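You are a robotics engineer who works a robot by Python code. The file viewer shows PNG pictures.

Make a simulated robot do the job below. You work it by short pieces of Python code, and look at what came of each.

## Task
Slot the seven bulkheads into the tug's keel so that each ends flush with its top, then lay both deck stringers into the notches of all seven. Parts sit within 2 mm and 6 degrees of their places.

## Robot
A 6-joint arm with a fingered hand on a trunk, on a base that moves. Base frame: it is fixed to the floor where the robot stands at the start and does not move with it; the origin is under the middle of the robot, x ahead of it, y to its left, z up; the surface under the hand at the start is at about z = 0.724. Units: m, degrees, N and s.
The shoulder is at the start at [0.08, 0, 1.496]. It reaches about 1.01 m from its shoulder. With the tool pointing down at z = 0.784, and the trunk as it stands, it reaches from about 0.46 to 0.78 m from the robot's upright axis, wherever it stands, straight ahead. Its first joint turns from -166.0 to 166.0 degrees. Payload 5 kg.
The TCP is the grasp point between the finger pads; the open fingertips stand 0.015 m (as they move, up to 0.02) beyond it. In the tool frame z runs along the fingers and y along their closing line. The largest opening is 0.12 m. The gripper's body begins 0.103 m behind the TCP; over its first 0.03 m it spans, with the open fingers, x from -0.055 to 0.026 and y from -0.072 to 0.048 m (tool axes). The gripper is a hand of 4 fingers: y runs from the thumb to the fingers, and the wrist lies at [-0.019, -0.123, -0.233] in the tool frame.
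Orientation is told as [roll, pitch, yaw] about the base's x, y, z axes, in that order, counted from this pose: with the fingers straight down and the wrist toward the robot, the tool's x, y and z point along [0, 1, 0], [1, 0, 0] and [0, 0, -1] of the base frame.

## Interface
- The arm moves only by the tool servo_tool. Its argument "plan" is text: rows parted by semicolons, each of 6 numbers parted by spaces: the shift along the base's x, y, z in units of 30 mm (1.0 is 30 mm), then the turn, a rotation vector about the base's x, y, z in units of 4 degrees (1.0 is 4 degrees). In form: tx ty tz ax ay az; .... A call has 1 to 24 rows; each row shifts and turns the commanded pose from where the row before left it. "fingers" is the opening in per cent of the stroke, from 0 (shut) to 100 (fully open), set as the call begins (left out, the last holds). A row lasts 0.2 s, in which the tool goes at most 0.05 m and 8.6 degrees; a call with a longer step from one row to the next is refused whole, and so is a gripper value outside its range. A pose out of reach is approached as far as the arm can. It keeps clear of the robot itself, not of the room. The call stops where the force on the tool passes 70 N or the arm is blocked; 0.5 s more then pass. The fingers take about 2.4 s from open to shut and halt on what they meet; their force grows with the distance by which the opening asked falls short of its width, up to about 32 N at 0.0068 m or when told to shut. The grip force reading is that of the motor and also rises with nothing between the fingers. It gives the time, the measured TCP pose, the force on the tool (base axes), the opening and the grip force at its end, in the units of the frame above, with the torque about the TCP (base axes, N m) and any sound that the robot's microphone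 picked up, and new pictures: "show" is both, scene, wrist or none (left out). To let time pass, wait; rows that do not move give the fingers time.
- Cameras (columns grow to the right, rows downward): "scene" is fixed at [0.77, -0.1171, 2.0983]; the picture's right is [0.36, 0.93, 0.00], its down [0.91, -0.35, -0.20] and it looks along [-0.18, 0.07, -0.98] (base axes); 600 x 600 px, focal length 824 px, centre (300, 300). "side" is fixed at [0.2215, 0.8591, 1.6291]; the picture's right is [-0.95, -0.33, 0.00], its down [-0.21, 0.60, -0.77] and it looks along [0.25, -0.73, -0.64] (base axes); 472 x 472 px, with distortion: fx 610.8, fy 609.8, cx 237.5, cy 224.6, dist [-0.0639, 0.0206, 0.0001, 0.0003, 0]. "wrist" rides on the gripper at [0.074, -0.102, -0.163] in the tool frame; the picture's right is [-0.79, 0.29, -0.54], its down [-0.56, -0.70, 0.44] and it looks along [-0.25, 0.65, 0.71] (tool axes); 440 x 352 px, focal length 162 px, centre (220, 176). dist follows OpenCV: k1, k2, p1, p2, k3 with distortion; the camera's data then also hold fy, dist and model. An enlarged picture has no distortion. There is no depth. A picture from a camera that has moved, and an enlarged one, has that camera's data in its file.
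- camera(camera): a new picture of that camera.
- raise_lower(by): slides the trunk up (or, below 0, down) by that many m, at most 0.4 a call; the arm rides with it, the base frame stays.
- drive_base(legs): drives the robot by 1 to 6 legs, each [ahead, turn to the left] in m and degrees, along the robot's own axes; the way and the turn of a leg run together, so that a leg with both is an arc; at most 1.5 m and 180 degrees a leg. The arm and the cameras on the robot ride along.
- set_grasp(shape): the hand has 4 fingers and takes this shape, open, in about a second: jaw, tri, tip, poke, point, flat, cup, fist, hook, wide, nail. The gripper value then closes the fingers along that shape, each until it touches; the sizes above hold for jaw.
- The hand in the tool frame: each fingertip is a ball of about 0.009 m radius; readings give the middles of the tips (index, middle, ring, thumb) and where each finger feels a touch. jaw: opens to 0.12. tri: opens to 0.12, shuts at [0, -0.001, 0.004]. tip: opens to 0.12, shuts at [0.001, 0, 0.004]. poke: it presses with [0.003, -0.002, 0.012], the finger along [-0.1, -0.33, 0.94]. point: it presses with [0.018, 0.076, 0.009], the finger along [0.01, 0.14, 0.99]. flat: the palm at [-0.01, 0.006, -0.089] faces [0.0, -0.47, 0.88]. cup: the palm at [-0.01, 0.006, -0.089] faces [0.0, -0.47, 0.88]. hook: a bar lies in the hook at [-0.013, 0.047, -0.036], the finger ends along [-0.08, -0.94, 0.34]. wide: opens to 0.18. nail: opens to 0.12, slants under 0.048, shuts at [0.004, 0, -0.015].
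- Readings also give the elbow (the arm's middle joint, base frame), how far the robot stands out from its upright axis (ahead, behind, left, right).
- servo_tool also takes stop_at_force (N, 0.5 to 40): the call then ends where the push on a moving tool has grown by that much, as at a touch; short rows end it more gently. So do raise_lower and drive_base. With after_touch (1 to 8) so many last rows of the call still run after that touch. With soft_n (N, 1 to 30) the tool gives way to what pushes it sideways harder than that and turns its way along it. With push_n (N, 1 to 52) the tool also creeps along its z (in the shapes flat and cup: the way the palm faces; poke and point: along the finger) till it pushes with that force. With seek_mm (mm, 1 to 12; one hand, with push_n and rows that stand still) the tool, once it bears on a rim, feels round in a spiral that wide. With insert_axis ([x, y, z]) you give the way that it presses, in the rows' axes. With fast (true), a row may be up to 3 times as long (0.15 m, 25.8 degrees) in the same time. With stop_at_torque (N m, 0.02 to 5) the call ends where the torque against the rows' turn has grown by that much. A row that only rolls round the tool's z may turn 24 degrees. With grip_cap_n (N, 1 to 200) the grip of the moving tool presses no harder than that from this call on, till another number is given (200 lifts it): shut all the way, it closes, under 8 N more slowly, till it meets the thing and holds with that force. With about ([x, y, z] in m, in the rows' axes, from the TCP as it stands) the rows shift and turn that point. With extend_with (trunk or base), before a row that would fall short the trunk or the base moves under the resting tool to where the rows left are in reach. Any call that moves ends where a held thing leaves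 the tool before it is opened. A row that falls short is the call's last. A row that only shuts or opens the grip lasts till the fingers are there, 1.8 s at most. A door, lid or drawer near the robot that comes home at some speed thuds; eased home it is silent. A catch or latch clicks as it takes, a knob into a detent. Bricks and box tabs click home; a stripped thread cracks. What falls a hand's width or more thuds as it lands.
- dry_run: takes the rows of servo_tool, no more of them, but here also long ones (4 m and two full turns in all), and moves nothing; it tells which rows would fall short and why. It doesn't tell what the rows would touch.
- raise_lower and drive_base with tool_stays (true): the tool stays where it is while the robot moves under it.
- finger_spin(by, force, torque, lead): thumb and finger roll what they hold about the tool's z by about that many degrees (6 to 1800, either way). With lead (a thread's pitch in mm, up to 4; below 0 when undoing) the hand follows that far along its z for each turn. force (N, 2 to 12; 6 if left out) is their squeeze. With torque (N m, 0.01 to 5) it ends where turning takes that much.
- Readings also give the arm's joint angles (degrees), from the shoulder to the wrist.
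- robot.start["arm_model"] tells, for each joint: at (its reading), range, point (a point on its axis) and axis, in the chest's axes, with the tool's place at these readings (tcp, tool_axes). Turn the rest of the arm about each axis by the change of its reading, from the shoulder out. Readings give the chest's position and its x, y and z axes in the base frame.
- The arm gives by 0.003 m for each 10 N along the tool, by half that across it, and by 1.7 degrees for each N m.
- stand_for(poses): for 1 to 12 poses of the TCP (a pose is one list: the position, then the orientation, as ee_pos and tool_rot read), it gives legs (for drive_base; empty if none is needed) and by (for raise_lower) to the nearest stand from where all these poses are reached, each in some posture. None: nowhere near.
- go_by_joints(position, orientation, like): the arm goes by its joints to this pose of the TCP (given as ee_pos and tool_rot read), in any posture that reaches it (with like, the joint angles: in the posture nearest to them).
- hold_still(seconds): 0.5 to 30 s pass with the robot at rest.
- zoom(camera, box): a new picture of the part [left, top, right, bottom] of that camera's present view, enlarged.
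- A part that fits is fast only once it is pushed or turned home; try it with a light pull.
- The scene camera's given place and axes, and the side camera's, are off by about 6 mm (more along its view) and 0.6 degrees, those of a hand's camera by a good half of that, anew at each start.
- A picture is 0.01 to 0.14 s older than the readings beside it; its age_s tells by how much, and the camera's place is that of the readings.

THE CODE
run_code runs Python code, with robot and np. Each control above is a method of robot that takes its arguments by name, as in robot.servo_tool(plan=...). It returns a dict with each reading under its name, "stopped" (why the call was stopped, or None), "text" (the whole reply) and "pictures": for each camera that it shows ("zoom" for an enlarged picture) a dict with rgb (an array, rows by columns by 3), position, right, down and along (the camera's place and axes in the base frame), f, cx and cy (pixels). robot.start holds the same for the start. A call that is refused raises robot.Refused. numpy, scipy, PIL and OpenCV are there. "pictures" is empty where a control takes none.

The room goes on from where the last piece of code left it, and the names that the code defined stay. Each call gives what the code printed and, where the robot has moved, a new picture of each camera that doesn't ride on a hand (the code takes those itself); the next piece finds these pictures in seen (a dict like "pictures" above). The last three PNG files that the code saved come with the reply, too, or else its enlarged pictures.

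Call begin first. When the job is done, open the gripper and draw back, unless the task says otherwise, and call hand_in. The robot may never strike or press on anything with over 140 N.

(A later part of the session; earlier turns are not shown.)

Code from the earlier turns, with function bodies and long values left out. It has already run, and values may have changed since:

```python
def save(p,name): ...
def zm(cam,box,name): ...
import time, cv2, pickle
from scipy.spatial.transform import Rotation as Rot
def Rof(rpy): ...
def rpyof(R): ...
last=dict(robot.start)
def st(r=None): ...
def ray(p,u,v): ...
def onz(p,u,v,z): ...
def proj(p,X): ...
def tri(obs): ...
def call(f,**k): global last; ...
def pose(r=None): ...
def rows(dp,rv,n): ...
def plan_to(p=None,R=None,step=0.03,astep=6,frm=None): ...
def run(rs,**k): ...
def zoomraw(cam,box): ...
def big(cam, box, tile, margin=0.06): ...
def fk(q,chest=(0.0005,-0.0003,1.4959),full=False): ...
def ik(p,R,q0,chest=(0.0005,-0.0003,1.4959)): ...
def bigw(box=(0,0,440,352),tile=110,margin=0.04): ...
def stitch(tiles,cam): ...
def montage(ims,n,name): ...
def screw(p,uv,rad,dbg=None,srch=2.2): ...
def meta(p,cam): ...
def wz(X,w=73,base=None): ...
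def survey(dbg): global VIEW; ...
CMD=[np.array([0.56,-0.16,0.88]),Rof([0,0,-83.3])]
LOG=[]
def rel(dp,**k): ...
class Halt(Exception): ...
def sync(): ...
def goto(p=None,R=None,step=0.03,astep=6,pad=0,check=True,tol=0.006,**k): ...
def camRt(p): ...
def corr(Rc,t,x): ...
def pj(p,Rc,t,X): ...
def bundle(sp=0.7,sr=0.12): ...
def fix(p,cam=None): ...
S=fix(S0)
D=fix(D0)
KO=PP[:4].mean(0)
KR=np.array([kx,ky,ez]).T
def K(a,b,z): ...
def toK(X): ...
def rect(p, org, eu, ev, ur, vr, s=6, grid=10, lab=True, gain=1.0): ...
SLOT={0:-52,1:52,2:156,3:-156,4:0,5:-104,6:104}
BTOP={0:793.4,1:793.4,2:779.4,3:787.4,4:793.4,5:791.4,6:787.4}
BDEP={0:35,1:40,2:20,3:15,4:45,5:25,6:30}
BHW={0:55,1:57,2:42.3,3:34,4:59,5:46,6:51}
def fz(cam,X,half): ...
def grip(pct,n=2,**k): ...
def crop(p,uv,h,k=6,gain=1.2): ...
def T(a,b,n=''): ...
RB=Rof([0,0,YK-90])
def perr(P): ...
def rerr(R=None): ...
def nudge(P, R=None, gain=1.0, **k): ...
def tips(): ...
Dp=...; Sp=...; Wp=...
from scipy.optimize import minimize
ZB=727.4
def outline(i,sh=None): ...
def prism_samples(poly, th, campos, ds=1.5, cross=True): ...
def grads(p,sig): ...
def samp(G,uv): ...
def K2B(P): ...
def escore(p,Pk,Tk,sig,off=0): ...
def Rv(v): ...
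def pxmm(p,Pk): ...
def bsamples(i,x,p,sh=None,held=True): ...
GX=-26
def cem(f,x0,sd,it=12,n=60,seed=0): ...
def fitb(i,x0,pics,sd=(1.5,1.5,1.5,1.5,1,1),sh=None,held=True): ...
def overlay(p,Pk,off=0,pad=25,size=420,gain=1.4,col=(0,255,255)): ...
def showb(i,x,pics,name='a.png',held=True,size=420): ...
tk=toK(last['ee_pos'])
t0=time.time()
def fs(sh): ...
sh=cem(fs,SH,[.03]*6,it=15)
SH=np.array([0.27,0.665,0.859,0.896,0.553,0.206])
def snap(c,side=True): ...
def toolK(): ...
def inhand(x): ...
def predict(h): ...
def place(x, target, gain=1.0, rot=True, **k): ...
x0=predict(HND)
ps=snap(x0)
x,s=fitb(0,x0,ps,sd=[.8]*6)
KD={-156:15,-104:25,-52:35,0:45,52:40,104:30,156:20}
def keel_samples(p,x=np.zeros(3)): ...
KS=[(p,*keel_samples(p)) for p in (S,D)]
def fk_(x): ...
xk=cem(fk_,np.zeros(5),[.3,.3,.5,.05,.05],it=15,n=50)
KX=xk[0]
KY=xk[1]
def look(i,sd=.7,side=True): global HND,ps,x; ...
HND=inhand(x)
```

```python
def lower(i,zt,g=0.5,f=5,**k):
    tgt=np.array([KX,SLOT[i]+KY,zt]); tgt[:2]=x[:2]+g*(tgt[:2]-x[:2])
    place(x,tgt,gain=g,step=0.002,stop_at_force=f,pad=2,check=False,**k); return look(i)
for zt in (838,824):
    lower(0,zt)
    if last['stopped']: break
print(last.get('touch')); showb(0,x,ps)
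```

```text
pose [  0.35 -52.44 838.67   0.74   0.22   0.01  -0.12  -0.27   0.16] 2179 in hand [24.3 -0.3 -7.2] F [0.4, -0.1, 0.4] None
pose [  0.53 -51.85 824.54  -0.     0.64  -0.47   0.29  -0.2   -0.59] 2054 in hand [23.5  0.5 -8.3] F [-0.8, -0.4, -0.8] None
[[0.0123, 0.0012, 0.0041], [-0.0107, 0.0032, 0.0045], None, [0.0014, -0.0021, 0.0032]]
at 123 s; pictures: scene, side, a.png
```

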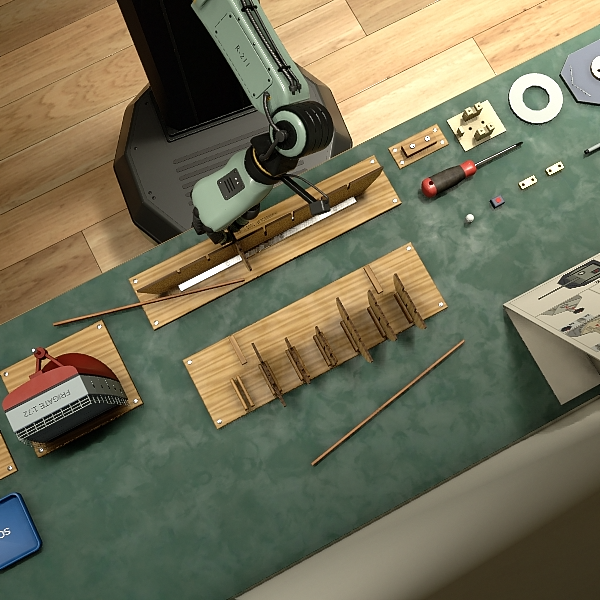

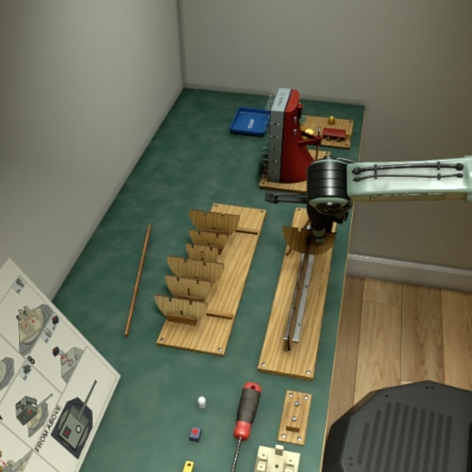

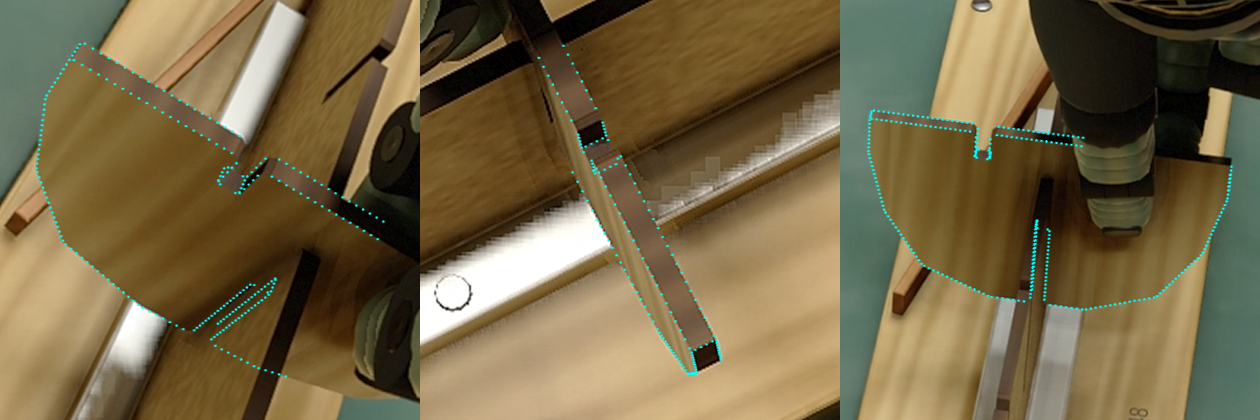

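```python
lower(0,816,f=5); print(last.get('touch'))
if not last['stopped']:
    lower(0,809.5,f=5); print(last['text'])
showb(0,x,ps)
```

```text
pose [  0.35 -52.21 817.41   0.06   0.4    0.47   0.23  -0.79   0.06] 1981 in hand [24.8  0.1 -8.1] F [-0.6, 0.6, -0.1] None
[[0.0118, 0.0013, 0.0035], [-0.0125, 0.0028, 0.0037], None, [0.0008, -0.0018, 0.0043]]
STOPPED stopped in row 6: the force on the tool changed by as much as was asked; the commanded pose now lies on the row's line, as far along as the tool got
pose [ -0.1  -52.19 811.07  -0.     0.04  -0.39   0.36  -0.46   0.23] 1923 in hand [24.8  0.9 -8.3] F [-0.3, -0.3, 0.7] stopped in row 6: the force on the tool changed by as much as was asked; the commanded pose now lies on the row's line, as far along as the tool got
clock: 126.1
ee_pos: [0.3728, -0.089, 0.8026]
tool_rot: [-0.3, -3.5, -86.1]
force: [-0.3, -0.3, 0.7]
moment: [0.0, -0.01, -0.02]
grip_width: 0.0
gripper_force: 15.3
shape: tri
fingertips: [[0.0117, 0.0079, 0.0053], [-0.0108, 0.0086, 0.0038], [-0.0323, -0.0049, -0.0779], [0.0013, -0.0094, 0.0034]]
touch: [[0.0117, 0.0005, 0.0037], [-0.0109, 0.0022, 0.0047], -, [0.0015, -0.0022, 0.0038]]
joint angles: [-9.8, -13.4, 0.0, 92.5, -40.3, -85.5, 101.5]
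elbow: [0.0267, -0.0107, 1.1311]
joints allow a turn about the tool's z of: [90.0, -10.0]
trunk travel left (down, up): [-0.815, 0.025]
robot x, y, heading: [-0.0016, -0.0013, -0.1]
stands out: [0.455, 0.296, 0.338, 0.338]
chest position: [0.0001, -0.0004, 1.536]
chest axes: [[1.0, 0.0, 0.0002], [0.0, 1.0, -0.0001], [-0.0002, 0.0001, 1.0]]
stopped in row 6: the force on the tool changed by as much as was asked; the commanded pose now lies on the row's line, as far along as the tool got
at 126 s; pictures: scene, side, a.png
```

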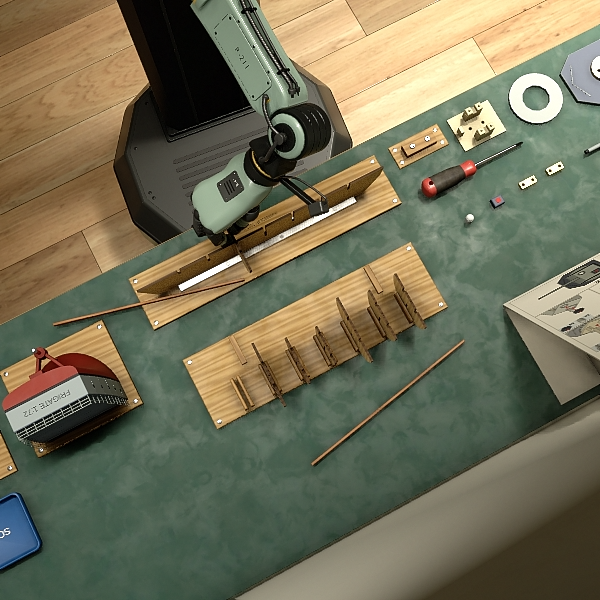

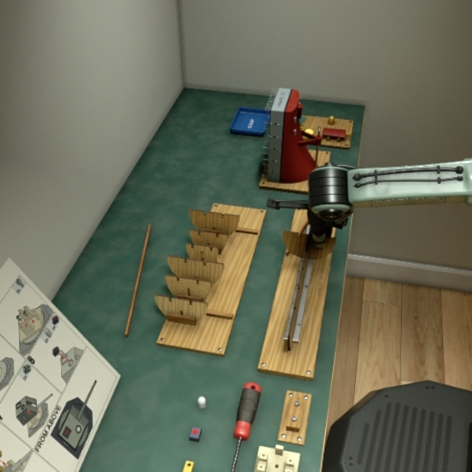

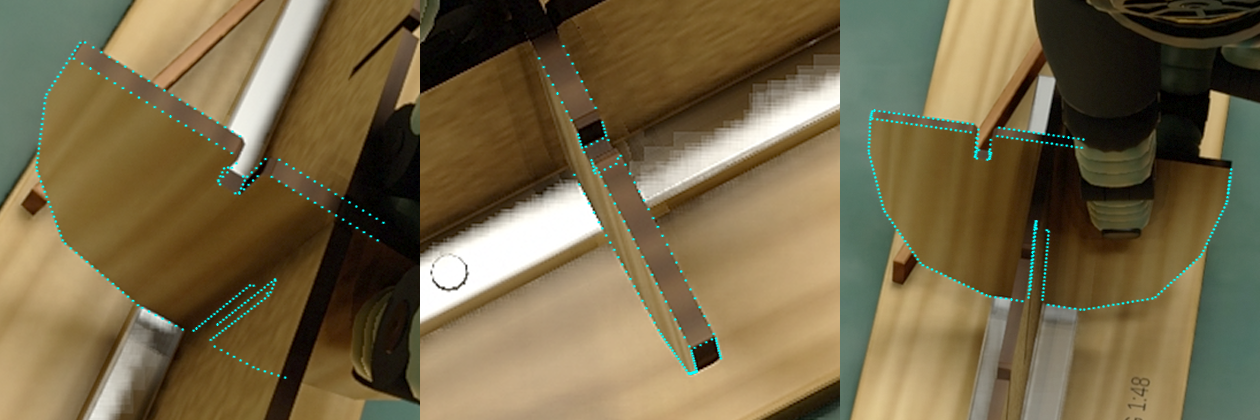

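```python
def release():
    r=grip(15,6); print('open',r['grip_width'],r['force'],r.get('touch'))
    r=rel([0,0,0.03],step=0.005,stop_at_force=5,check=False); assert not r['stopped']
    rel([0,0,0.035],step=0.02)
release()
def pick(i,gx=-26,dz=13):
    X0=215+gx; y=-156+52*i-0.3; zt=BTOP[i]+1-dz+4
    goto(K(X0,y,865),RB,step=0.03)
    goto(K(X0,y,BTOP[i]+24),step=0.02,pad=1)
    nudge((X0,y,BTOP[i]+17),RB,gain=1.0,step=0.004,pad=1)
    r=nudge((X0,y,zt),step=0.004,stop_at_force=4,pad=2); print('at grasp',perr((X0,y,zt)),rerr(),r['force'],r['stopped'])
    assert not r['stopped']
    r=grip(0,10,grip_cap_n=15); print('grip',r['gripper_force'],r['force'],r.get('touch'))
    t=toK(last['ee_pos'])
    r=rel([0,0,0.022],step=0.003,stop_at_force=6,check=False); assert not r['stopped']
    goto([CMD[0][0],CMD[0][1],(811.3+BTOP[i]-ZB+12-(BTOP[i]-zt))/1000],step=0.02); print(last.get('touch'))
    global HND,GX
    GX=gx; Rt=KR.T@RB
    HND=((np.array([215,-156+52*i,BTOP[i]])-t)@Rt, Rt.T@np.eye(3))
goto(K(120,-60,880),RB)
ps=[fz('scene',K(0,-52,790),50),fz('side',K(0,-52,790),40)]
xx,s=fitb(0,x,ps,sd=[.4]*6,held=False); print(xx.round(2)); showb(0,xx,ps,held=False,size=500)
```

```text
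open 0.0196 [0.4, -0.7, 1.0] None
[ -0.32 -52.05 811.22   0.25  -0.2    0.62  -0.    -0.    -0.  ]
at 132 s; pictures: scene, side, a.png
```

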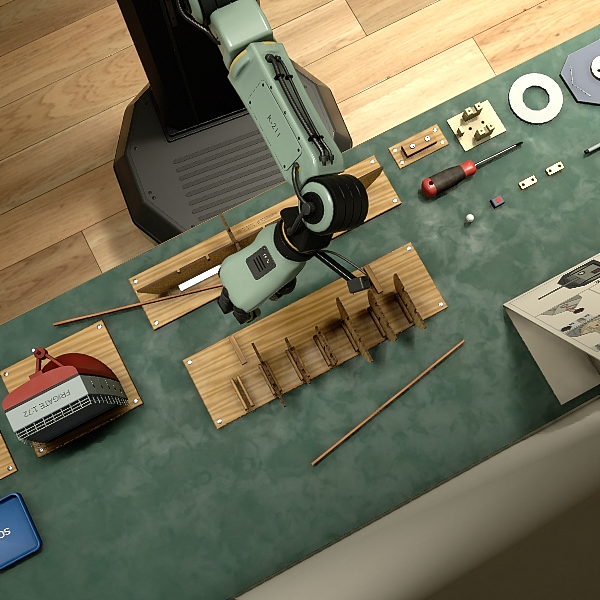

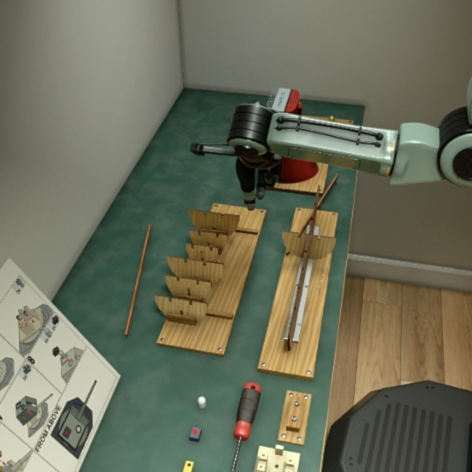

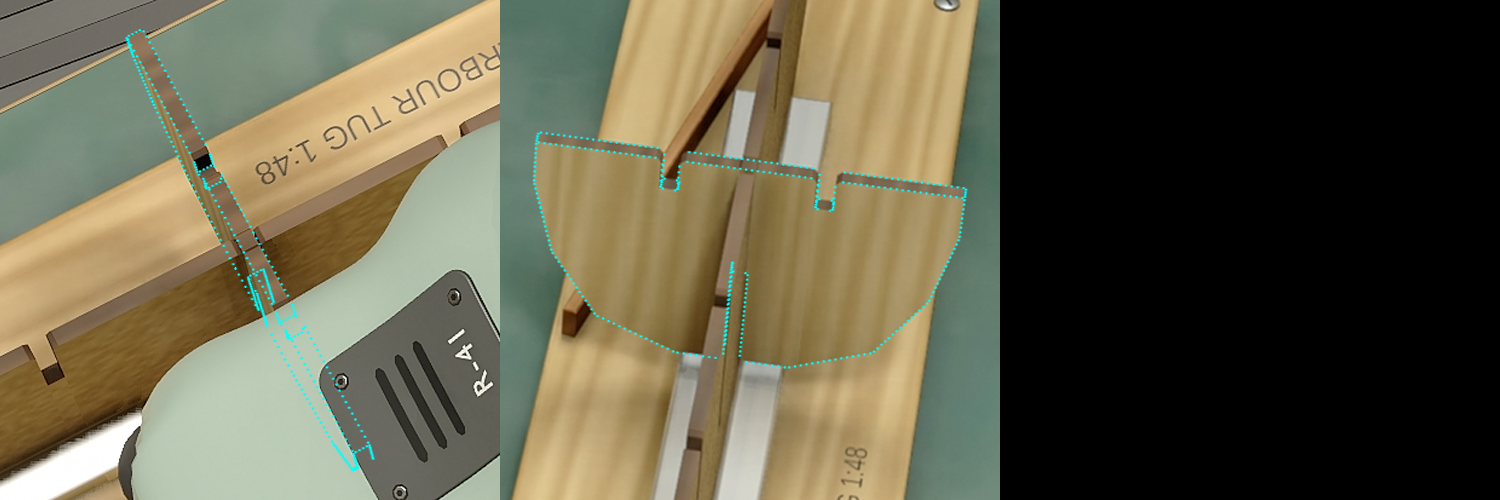

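```python
def above(i):
    global x,HND,ps
    H=BTOP[i]-ZB
    x=predict(HND); place(x,(KX+60,SLOT[i],811.3+H+14),step=0.025,rot=False,pad=2)
    x0=predict(HND); ps=snap(x0)
    best=max((fitb(i,x0+d,ps,sd=(1.5,1.5,1.2,2,1,2)) for d in (np.zeros(6),np.array([-1,0,0,3,0,3.]))),key=lambda a:a[1]); x=best[0]; HND=inhand(x)
    print('first',x.round(2),int(best[1]),HND[0].round(1))
    place(x,(KX,SLOT[i]+KY,811.3+H+9),step=0.015,pad=2); look(i,0.8); HND=inhand(x)
pick(5); above(5); showb(5,x,ps)
```

```text
at grasp [0.9 0.2 0.9] [ 0.2  -0.   -0.12] [-0.4, -0.1, 0.4] None
grip 15.0 [0.7, -0.3, 0.2] [[0.0111, 0.0019, 0.0042], [-0.0112, 0.0008, 0.0032], None, [0.0002, -0.0022, 0.0032]]
[[0.0111, 0.0018, 0.0028], [-0.0104, 0.0009, 0.0049], None, [0.0004, -0.0021, 0.003]]
first [  61.12 -106.14  890.46    3.04    0.31   -1.61   -0.18   -1.19    0.59] 2233 [25.   0.9 -6.5]
pose [  -1.44 -104.45  883.68   -0.16    0.12    0.16   -0.06    0.22   -0.76] 2447 in hand [24.6  3.1 -7.3] F [-0.2, 0.3, -1.0] None
at 148 s; pictures: scene, side, a.png
```

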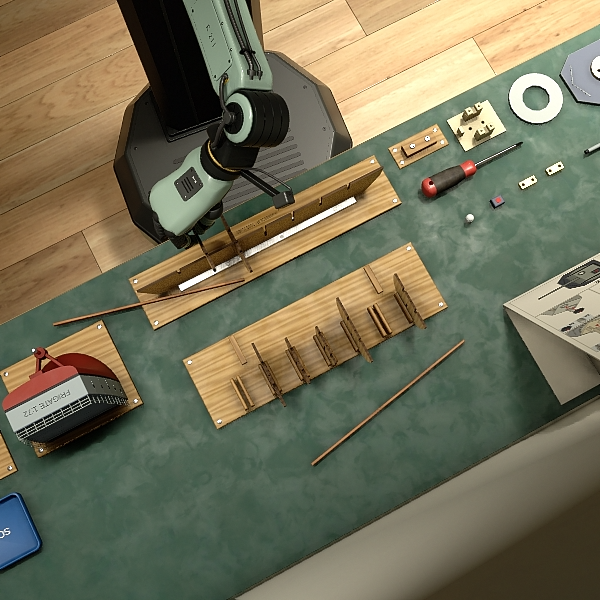

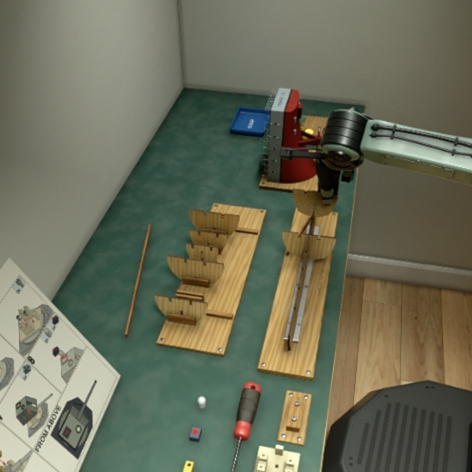

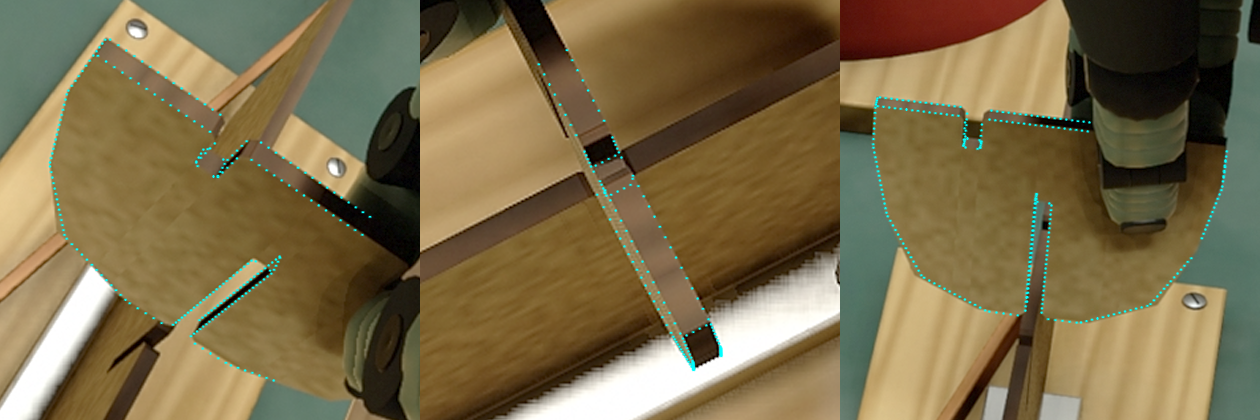

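```python
def insert(i):
    H=BTOP[i]-ZB; d=BDEP[i]
    a,b=sorted((811+H-d+3,811+d+3),reverse=True)
    zs=[811+H+2.5,811+H-6]+[a]+([b] if a-b>4 else [])
    zs=[z for j,z in enumerate(zs) if j==0 or z<zs[j-1]-3]
    if zs[-1]>830: zs.append(zs[-1]-10)
    zs+=[816,809.3]
    for j,z in enumerate(zs):
        lower(i,z,g=0.8 if j==0 else 0.5,f=5 if z>810 else 6)
        if last['stopped']: break
    print(last.get('touch')); showb(i,x,ps)
insert(5)
```

```text
pose [  -0.35 -103.39  875.63   -0.05    0.08    0.67    0.65   -1.11    1.  ] 2428 in hand [23.7  0.1 -5.7] F [-1.1, -1.1, -0.5] None
pose [   0.53 -102.92  870.33    0.12    0.42    0.23    0.47    0.03   -1.08] 2399 in hand [24.2  1.9 -8.9] F [-0.5, 0.5, -0.2] None
pose [  -0.45 -104.66  852.09    0.62   -0.07    0.57    0.25   -0.21   -0.6 ] 2357 in hand [24.5  1.7 -8. ] F [0.1, 0.4, 0.2] None
pose [  -0.2  -103.09  838.18    0.2    -0.27   -0.06    0.74   -0.31   -0.5 ] 2033 in hand [23.7  1.6 -8.5] F [0.1, 0.6, 0.1] None
pose [  -0.9  -103.82  830.91    0.08   -1.      0.31    0.05   -0.77   -0.8 ] 1960 in hand [24.8  0.3 -8.5] F [0.2, -0.8, -0.3] None
pose [   0.53 -104.07  817.02   -0.24    0.79    0.1     0.24   -0.09   -0.2 ] 1798 in hand [23.7  1.2 -7.2] F [-1.4, 0.0, 0.0] None
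pose [   0.06 -103.88  810.96   -0.53   -0.3    -0.54    0.16   -0.59    0.01] 1718 in hand [24.6  0.5 -7.1] F [-2.7, -2.6, 4.7] None
[[0.0102, 0.0021, 0.0044], [-0.0114, 0.0012, 0.0035], None, [-0.0009, -0.0035, 0.0029]]
at 161 s; pictures: scene, side, a.png
```

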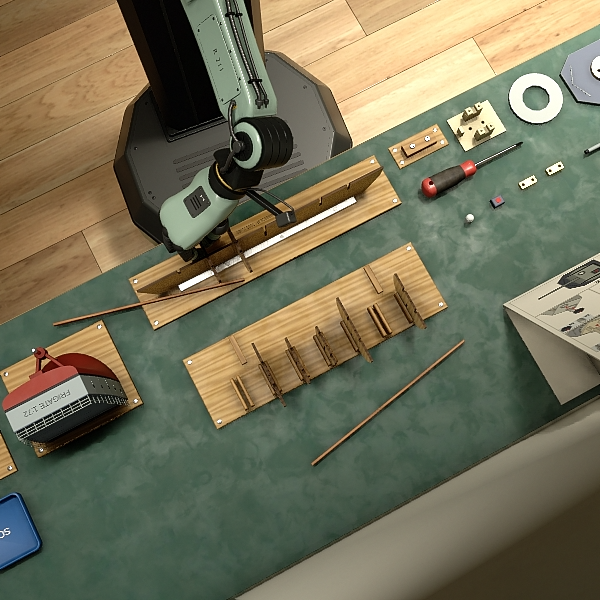

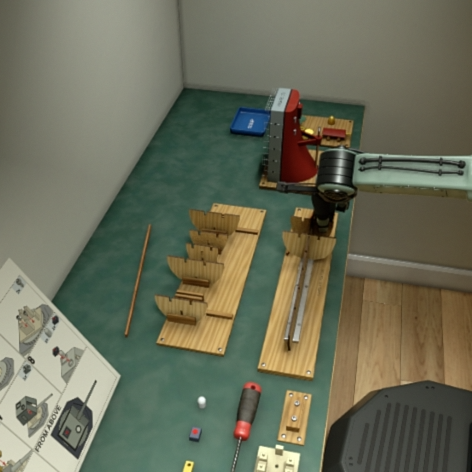

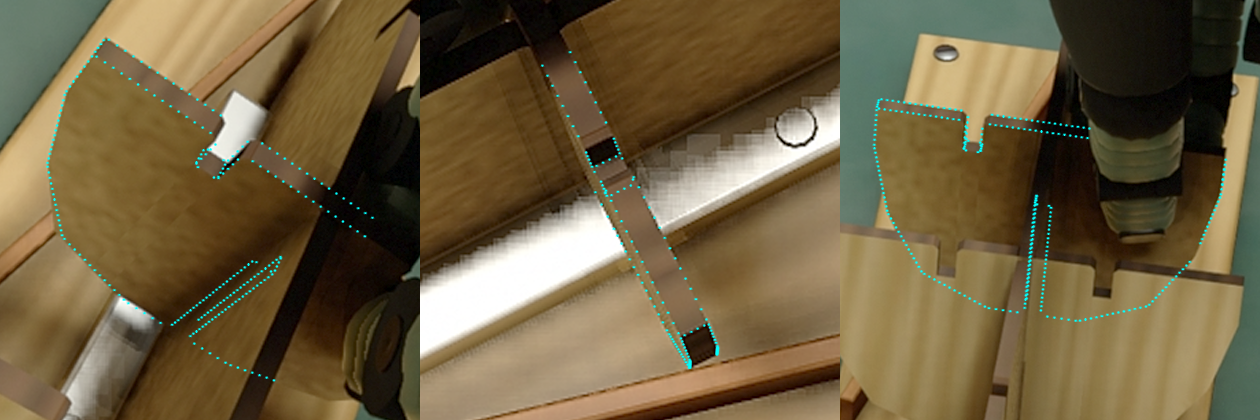

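```python
release()
call(robot.set_grasp,shape='tip'); grip(17,9); print(tips())
pick(3,gx=-16,dz=14); above(3); showb(3,x,ps)
```

```text
open 0.02 [0.3, -0.4, 0.3] None
[[0.6, 19.2, 4.5], [-11.2, -4.1, -57.0], [-33.2, -8.1, -64.8], [0.6, -20.3, 4.1]]
at grasp [ 0.5 -0.1  1.5] [-0.4  -0.2   0.28] [0.3, -0.3, 0.0] None
grip 14.9 [0.3, -0.2, -0.2] [[0.0024, 0.0017, 0.005], None, None, [0.0005, -0.0012, 0.004]]
[[0.0008, 0.001, 0.0039], None, None, [-0.0008, -0.001, 0.0039]]
first [  60.14 -159.16  883.7     5.36    0.17    9.56   -0.3    -1.08    0.98] 2174 [15.6 -0.1 -7.4]
pose [  -0.21 -155.2   881.11    0.09   -0.3    -0.67   -0.69   -0.59   -0.11] 2044 in hand [16.   0.2 -7.5] F [-0.4, -0.1, 0.6] None
at 188 s; pictures: scene, side, a.png
```

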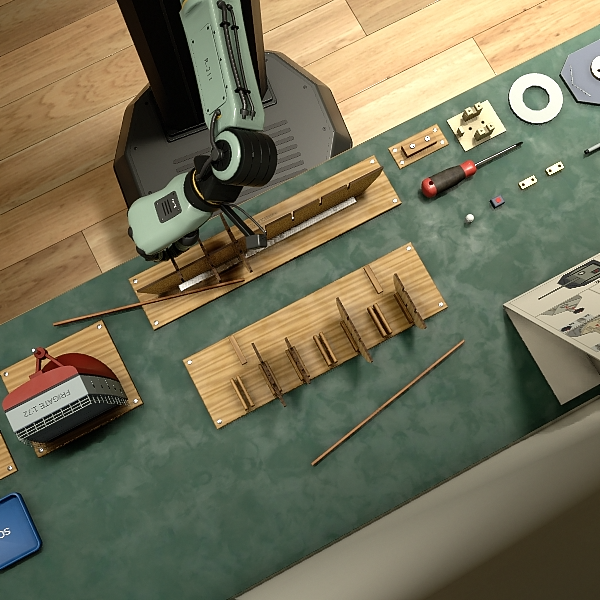

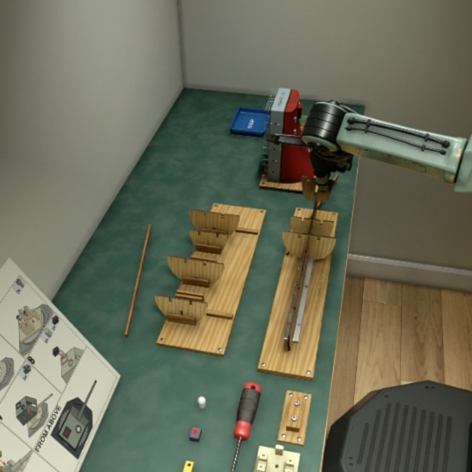

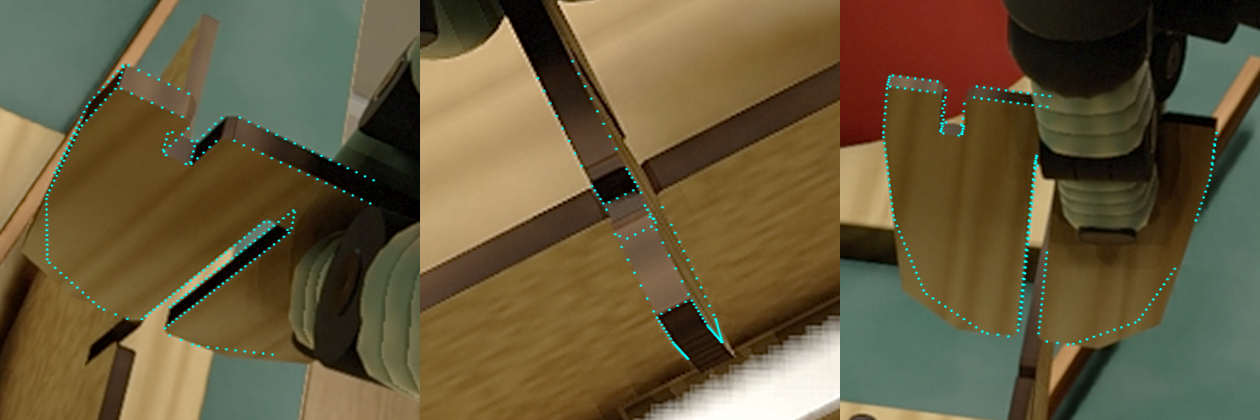

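```python
SHI={}
SH0=SH.copy()
def refit_shape(i,start):
    global SH,x,HND
    def fs(sh):
        R=Rv(x[3:6]); s=0
        for p in (ps[0],ps[2]):
            P,Tn=bsamples(i,x,p,sh); s-=escore(p,P@R.T+x[:3],Tn@R.T,1.2,x[6:9] if p['cam']=='wrist' else 0)/len(P)
        return s
    sh=cem(fs,start,[.05,.03,.02,.02,.03,.03],it=18); print(sh.round(3),fs(sh),fs(SH)); SH=sh; SHI[i]=sh
    x,s=fitb(i,x,ps,sd=[.6]*6); print(x.round(2),s); HND=inhand(x)
refit_shape(3,[0.4,0.8,0.86,0.92,0.55,0.2]); showb(3,x,ps,'b.png')
insert(3)
```

```text
[0.435 0.814 0.855 0.9   0.558 0.199] -7.348062592323862 -6.49811957913329
[  -0.25 -155.19  881.16    0.05   -0.34   -0.67   -0.66   -0.5    -0.01] 2383.7155365382787
pose [   0.28 -156.67  873.38   -0.37    0.04   -0.05    0.96   -0.33    0.13] 2443 in hand [14.1 -0.7 -7.4] F [0.0, 0.0, -0.1] None
STOPPED stopped in row 5: the force on the tool changed by as much as was asked; the commanded pose now lies on the row's line, as far along as the tool got
pose [   1.43 -156.38  871.06   -1.29   -0.27   -0.38    0.06   -0.46    0.48] 2516 in hand [16.   0.1 -7.7] F [0.0, 0.3, 1.3] stopped in row 5: the force on the tool changed by as much as was asked; the commanded pose now lies on the row's line, as far along as the tool got
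[[0.0023, 0.0025, 0.0037], None, None, [0.0014, -0.0027, 0.004]]
at 191 s; pictures: scene, side, b.png, a.png
```

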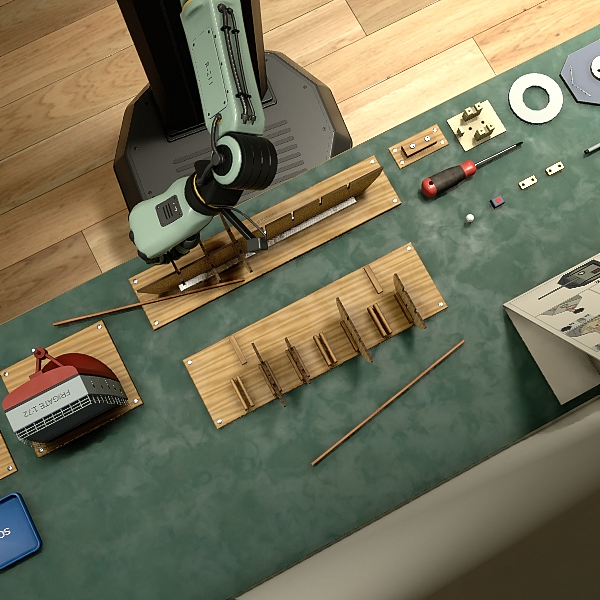

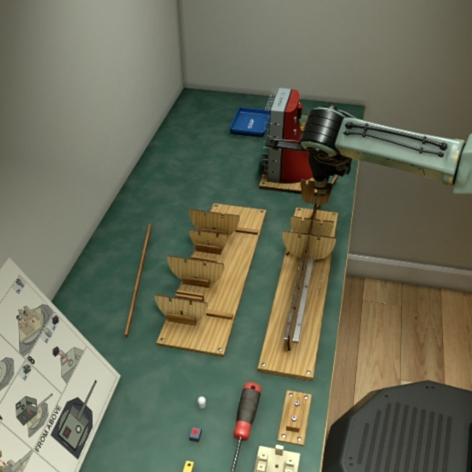

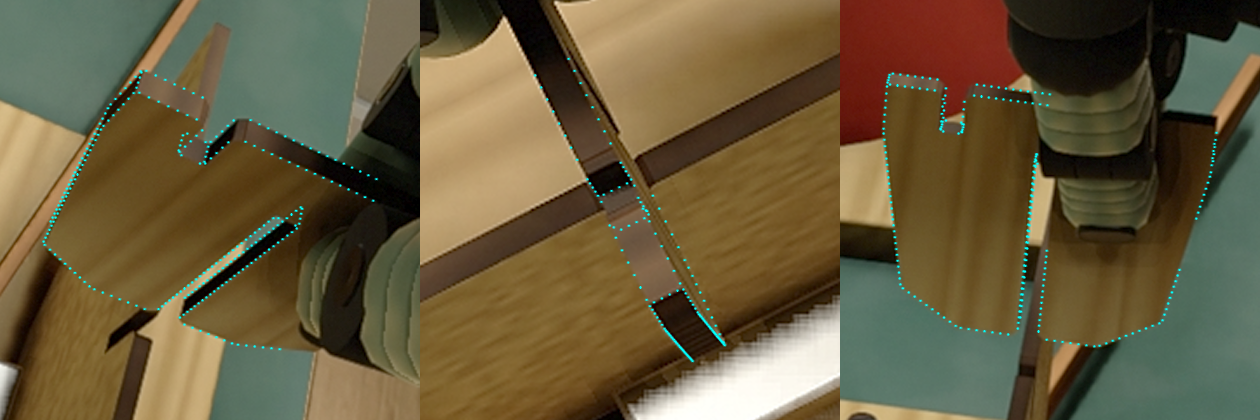

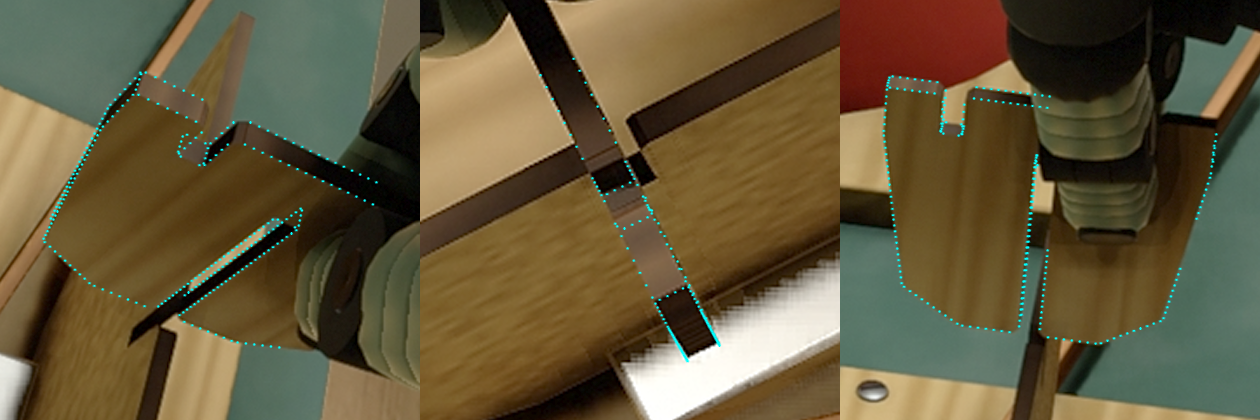

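```python
def goto(p=None,R=None,step=0.03,astep=6,pad=0,check=True,tol=0.006,**k):
    if R is not None and np.shape(R)==(3,): R=Rof(R)
    rs=plan_to(p,R,step,astep,frm=tuple(CMD))
    dp=np.zeros(3) if p is None else np.array(p)-CMD[0]; rv=np.zeros(3) if R is None else Rot.from_matrix(R@CMD[1].T).as_rotvec(degrees=True)
    if check:
        t=robot.dry_run(plan='; '.join(rows(dp,rv,min(len(rs),12))))['text']
        if 'every row is in reach' not in t: raise Halt(t)
    r=run(rs+['0 0 0 0 0 0']*pad,**k)
    if r['stopped']:
        if 'as far along' in r['stopped'] and dp@dp>1e-8:
            a=np.clip((np.array(r['ee_pos'])-CMD[0])@dp/(dp@dp),0,1); CMD[0]=CMD[0]+a*dp; CMD[1]=Rv(a*rv)@CMD[1]
        else: sync()
        return r
    if p is not None: CMD[0]=np.array(p,float)
    if R is not None: CMD[1]=R
    e=np.array(r['ee_pos'])-CMD[0]; er=Rot.from_matrix(Rof(r['tool_rot'])@CMD[1].T).as_rotvec(degrees=True)
    LOG.append((CMD[0].copy(),e,er))
    if np.linalg.norm(e)>tol or np.linalg.norm(er)>2.5:
        sync(); raise Halt('off by %s %s\n%s'%(e.round(4),er.round(1),r['text']))
    return r
HS=[]
def note_pose(x):
    R=KR.T@CMD[1]; HS.append(np.r_[(x[:3]-toK(CMD[0]))@R,Rot.from_matrix((KR.T@RB)@R.T@Rv(x[3:6])).as_rotvec(degrees=True)])
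def aim(target,n=4,**k):
    w=0.75**np.arange(len(HS[-n:]))[::-1]; h=w@np.array(HS[-n:])/w.sum()
    R=Rv(-h[3:])@(KR.T@RB); t=np.array(target)-R@h[:3]
    return goto(K(*t),KR@R,**k)
def bottom(i): return (x[:3]+Rv(x[3:6])@[0,0,ZB-BTOP[i]]-[KX,SLOT[i]+KY,0])[:2]
def lower(i,zt,f=4,**k):
    aim((KX,SLOT[i]+KY,zt),step=0.002,stop_at_force=f,pad=2,check=False,**k); look(i); note_pose(x); print('      bottom',bottom(i).round(1))
rel([0,0,0.004],step=0.002,check=False,pad=2); look(3); note_pose(x); print(bottom(3))
for j in range(3): lower(3,875+j%2)
```

```text
pose [   0.4  -155.92  874.58   -0.55   -0.06   -0.26   -0.26    0.09    0.11] 2440 in hand [16.7  0.6 -9.3] F [-0.6, -0.8, 1.4] None
[ 0.53116879 -0.51225908]
pose [  -0.42 -155.44  875.24    0.13    0.1    -0.41   -0.19   -0.59   -0.37] 2410 in hand [16.2 -1.  -9.1] F [0.0, 0.5, 0.5] None
      bottom [-0.5  0.7]
pose [  -0.38 -155.29  876.02   -0.26   -0.01   -0.25   -0.1    -0.24   -0.23] 2399 in hand [15.4 -0.1 -8.8] F [-1.4, 1.4, -0.6] None
      bottom [-0.3  0.4]
pose [   0.55 -155.81  874.88   -0.19   -0.03   -0.23   -1.13   -0.22   -0.6 ] 2452 in hand [17.4  0.2 -7.5] F [-0.1, -0.6, -0.5] None
      bottom [ 0.7 -0. ]
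at 194 s; pictures: scene, side, 472_zoom.png, 473_zoom.png, 474_zoom.png
```

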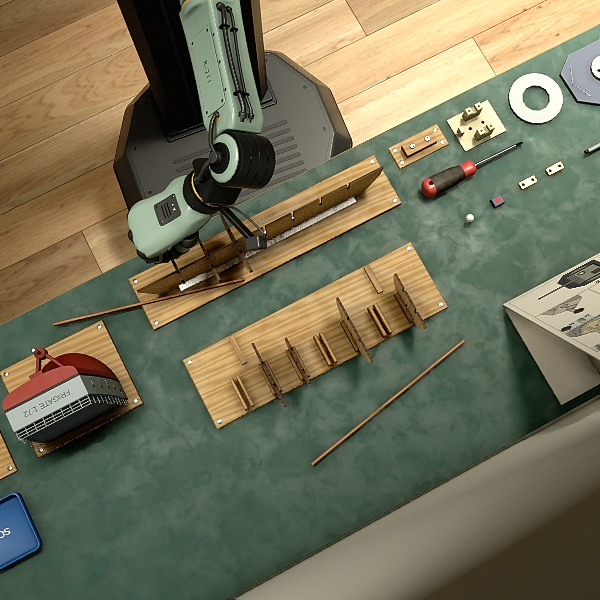

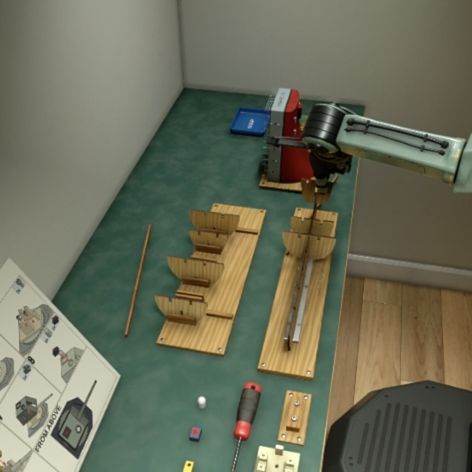

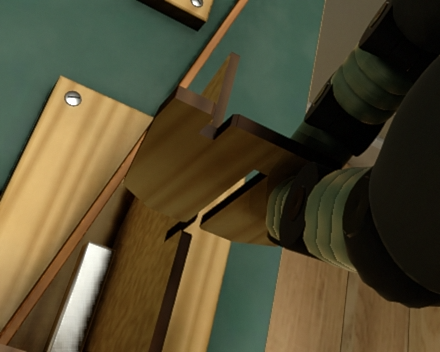

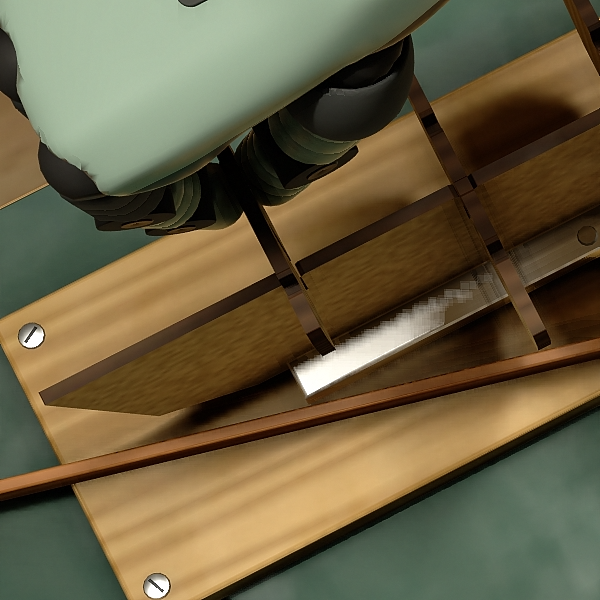

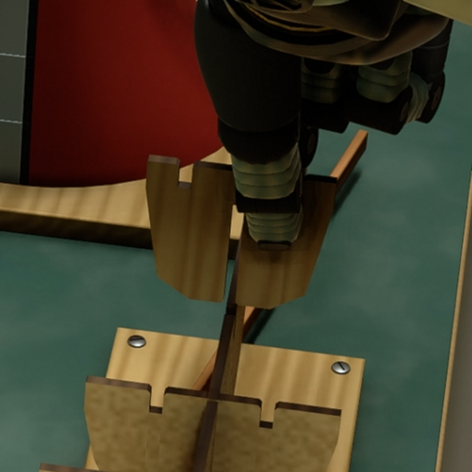

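```python
def insert(i,first=True):
    H=BTOP[i]-ZB; d=BDEP[i]
    a,b=sorted((811+H-d+3,811+d+3),reverse=True)
    zs=([811+H+5,811+H+3] if first else [])+[811+H-6]+[a]+([b] if a-b>4 else [])
    zs=[z for j,z in enumerate(zs) if j<2 or z<zs[j-1]-3]
    if zs[-1]>826: zs.append(zs[-1]-9)
    if zs[-1]>819: zs.append(816)
    zs+=[809.3]
    for z in zs:
        for tr in range(3):
            lower(i,z,f=4 if z>810 else 6)
            if not last['stopped'] or x[2]<811.8: break
            print('caught; back off'); rel([0,0,0.004],step=0.002,check=False,pad=2); look(i); note_pose(x)
        else: break
        if x[2]<811.5: break
    print(last.get('touch')); showb(i,x,ps)
insert(3,False)
```

```text
pose [   0.38 -157.72  864.46   -0.27    0.53   -0.1    -0.15    0.05    0.1 ] 2540 in hand [16.2  0.1 -7.9] F [0.6, -1.0, -0.1] None
      bottom [-0.1 -2. ]
pose [   0.82 -157.33  858.45   -0.15    1.     -0.1     0.53   -0.02   -0.38] 2505 in hand [14.5 -0.1 -9.2] F [-0.4, -0.2, 0.0] None
      bottom [-0.2 -1.5]
pose [   0.66 -155.75  827.1    -0.58    1.05   -0.23   -1.07   -0.58    0.54] 1945 in hand [16.4  0.2 -6.3] F [-0.4, -0.5, -0.3] None
      bottom [-0.4 -0.4]
pose [   0.16 -155.82  819.83   -0.29    0.25   -0.39   -0.19   -0.34    0.01] 1887 in hand [16.9  0.4 -8.8] F [0.9, 0.1, -0.6] None
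      bottom [-0.  -0.1]
pose [  -0.5  -155.86  816.49   -0.12   -0.11   -1.46   -0.07    0.18   -0.48] 1883 in hand [15.7  1.  -9.5] F [1.2, -0.3, -0.2] None
      bottom [-0.3 -0. ]
pose [   0.07 -156.14  811.24   -0.12    0.52   -1.05   -0.79    0.14   -0.15] 1811 in hand [17.   0.3 -9.3] F [-2.2, 1.2, 5.2] None
      bottom [-0.4 -0.3]
[[0.0019, 0.0011, 0.0039], None, None, [0.0006, -0.0007, 0.0041]]
at 205 s; pictures: scene, side, a.png
```

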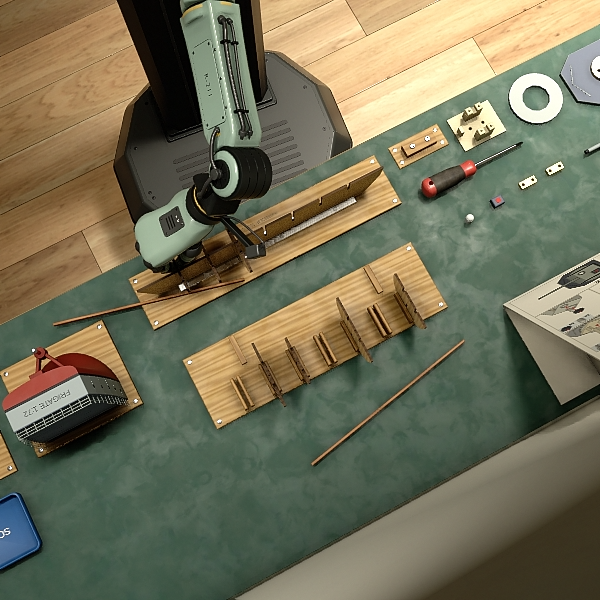

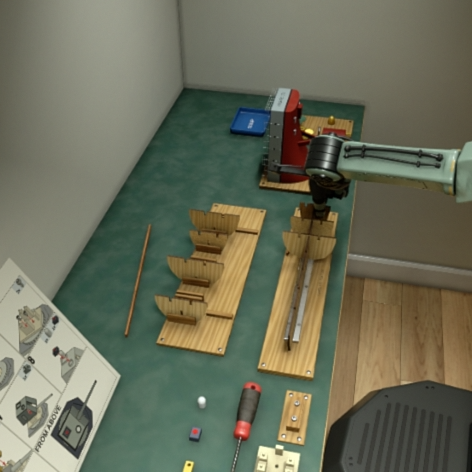

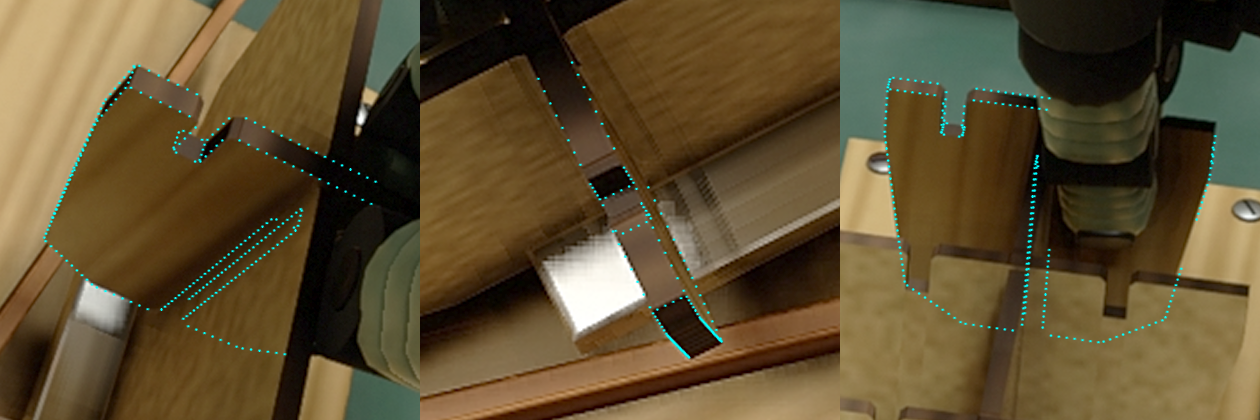

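```python
release()
call(robot.set_grasp,shape='tri'); grip(17,9); print(tips())
def shape_for(i):
    s=SH0.copy(); s[1]=max(s[1],27.7/BHW[i]); s[0]=14.8/BHW[i]; return s
def fetch(i):
    global SH
    SH=shape_for(i); pick(i); above(i); HS.clear(); note_pose(x); showb(i,x,ps)
fetch(4)
```

```text
open 0.0174 [0.5, -0.7, -0.2] None
[[11.0, 19.4, 4.9], [-11.9, 19.4, 5.1], [-32.5, -8.8, -65.9], [0.6, -19.8, 3.8]]
at grasp [ 1.   0.2 -0.4] [ 0.1  -0.   -0.12] [0.2, -0.6, -0.5] None
grip 15.2 [0.3, -0.9, 0.3] [[0.0109, 0.0031, 0.0037], [-0.0119, 0.0022, 0.0036], None, [-0.0004, -0.0009, 0.0035]]
[[0.0109, 0.0033, 0.0038], [-0.012, 0.0032, 0.0034], None, [-0.0008, -0.0004, 0.0044]]
first [ 62.16  -0.07 890.58   3.19  -0.24   0.56   0.08   0.53   0.21] 2492 [ 25.5   2.1 -10. ]
pose [ -0.35  -1.86 883.75   0.14   0.3    0.21  -0.98  -0.11   0.27] 2311 in hand [27.7  1.8 -8.3] F [0.3, -0.2, 0.0] None
at 232 s; pictures: scene, side, a.png
```

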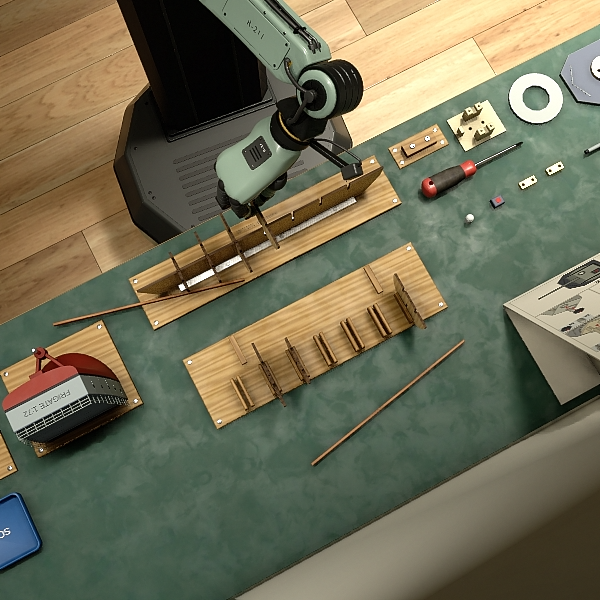

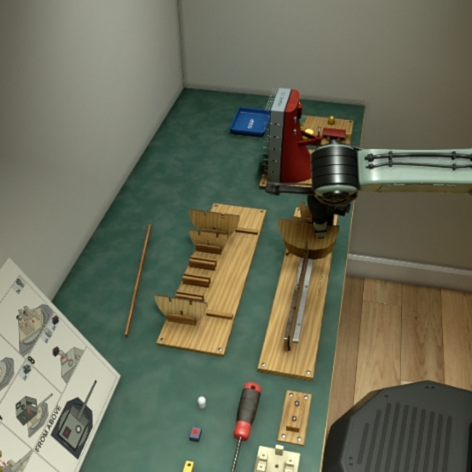

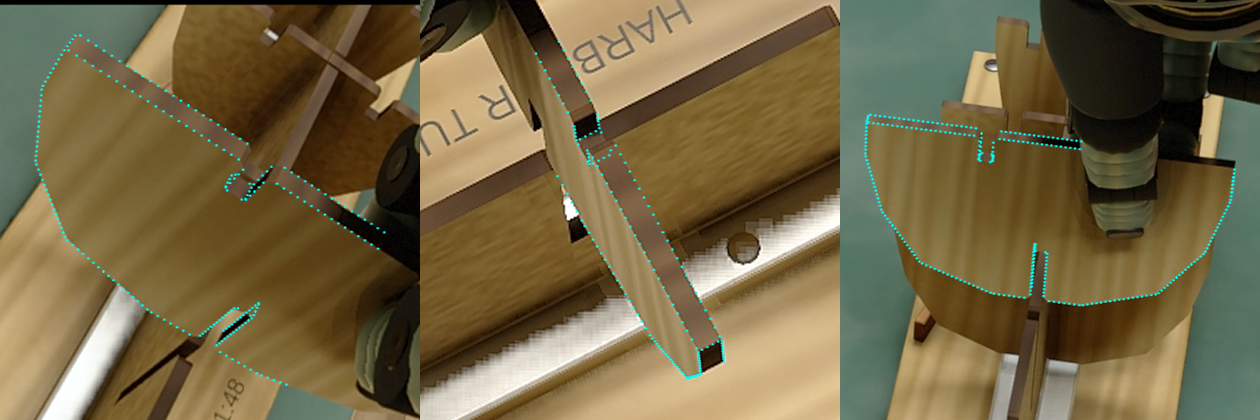

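```python
insert(4)
```

```text
pose [  0.81  -0.23 882.88  -0.12  -0.08  -0.22  -0.93  -0.33   0.39] 2314 in hand [27.3  2.  -7.9] F [0.0, -0.8, -0.5] None
      bottom [ 1.  -0.4]
pose [ -0.26   1.21 880.65  -0.3   -0.1    1.27  -0.12   0.14  -0.37] 2255 in hand [ 26.4   1.6 -10.4] F [0.8, 0.8, -0.6] None
      bottom [-0.1  0.9]
pose [ -0.35   1.1  872.6   -0.15  -0.18   1.2   -0.61   0.19  -0.53] 2239 in hand [27.2  2.4 -9.8] F [0.1, 0.4, -0.3] None
      bottom [-0.1  0.9]
pose [ -0.38   0.2  859.29  -0.08  -0.05   0.86   0.19  -0.2   -0.01] 2070 in hand [25.1  1.7 -9.6] F [-0.3, -0.7, -0.4] None
      bottom [-0.2  0.1]
pose [ -0.5   -0.2  834.22   0.1   -0.1    0.14  -0.65  -1.01   0.48] 1917 in hand [26.7 -0.3 -8.9] F [0.4, 0.1, 0.3] None
      bottom [-0.3 -0.1]
pose [ -0.89   0.21 825.79  -0.3   -0.58  -0.86  -0.06  -1.15  -0.1 ] 1906 in hand [ 26.    1.  -10.4] F [0.7, 0.4, -0.4] None
      bottom [-0.1 -0.2]
pose [ -0.49   0.26 815.89  -0.18  -0.17  -0.6   -0.96  -0.01   0.02] 1943 in hand [ 26.5   0.7 -10. ] F [-0.5, 0.6, -0.6] None
      bottom [-0.2  0. ]
pose [ -0.74   0.28 811.11  -0.07  -0.6   -0.96   0.02   0.23  -0.5 ] 1937 in hand [ 25.2   1.8 -11.1] F [-0.6, -0.6, 1.8] None
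      bottom [0.  0.2]
[[0.0099, 0.0014, 0.0039], [-0.0116, 0.002, 0.0038], None, [0.0, -0.0019, 0.0042]]
at 245 s; pictures: scene, side, a.png
```

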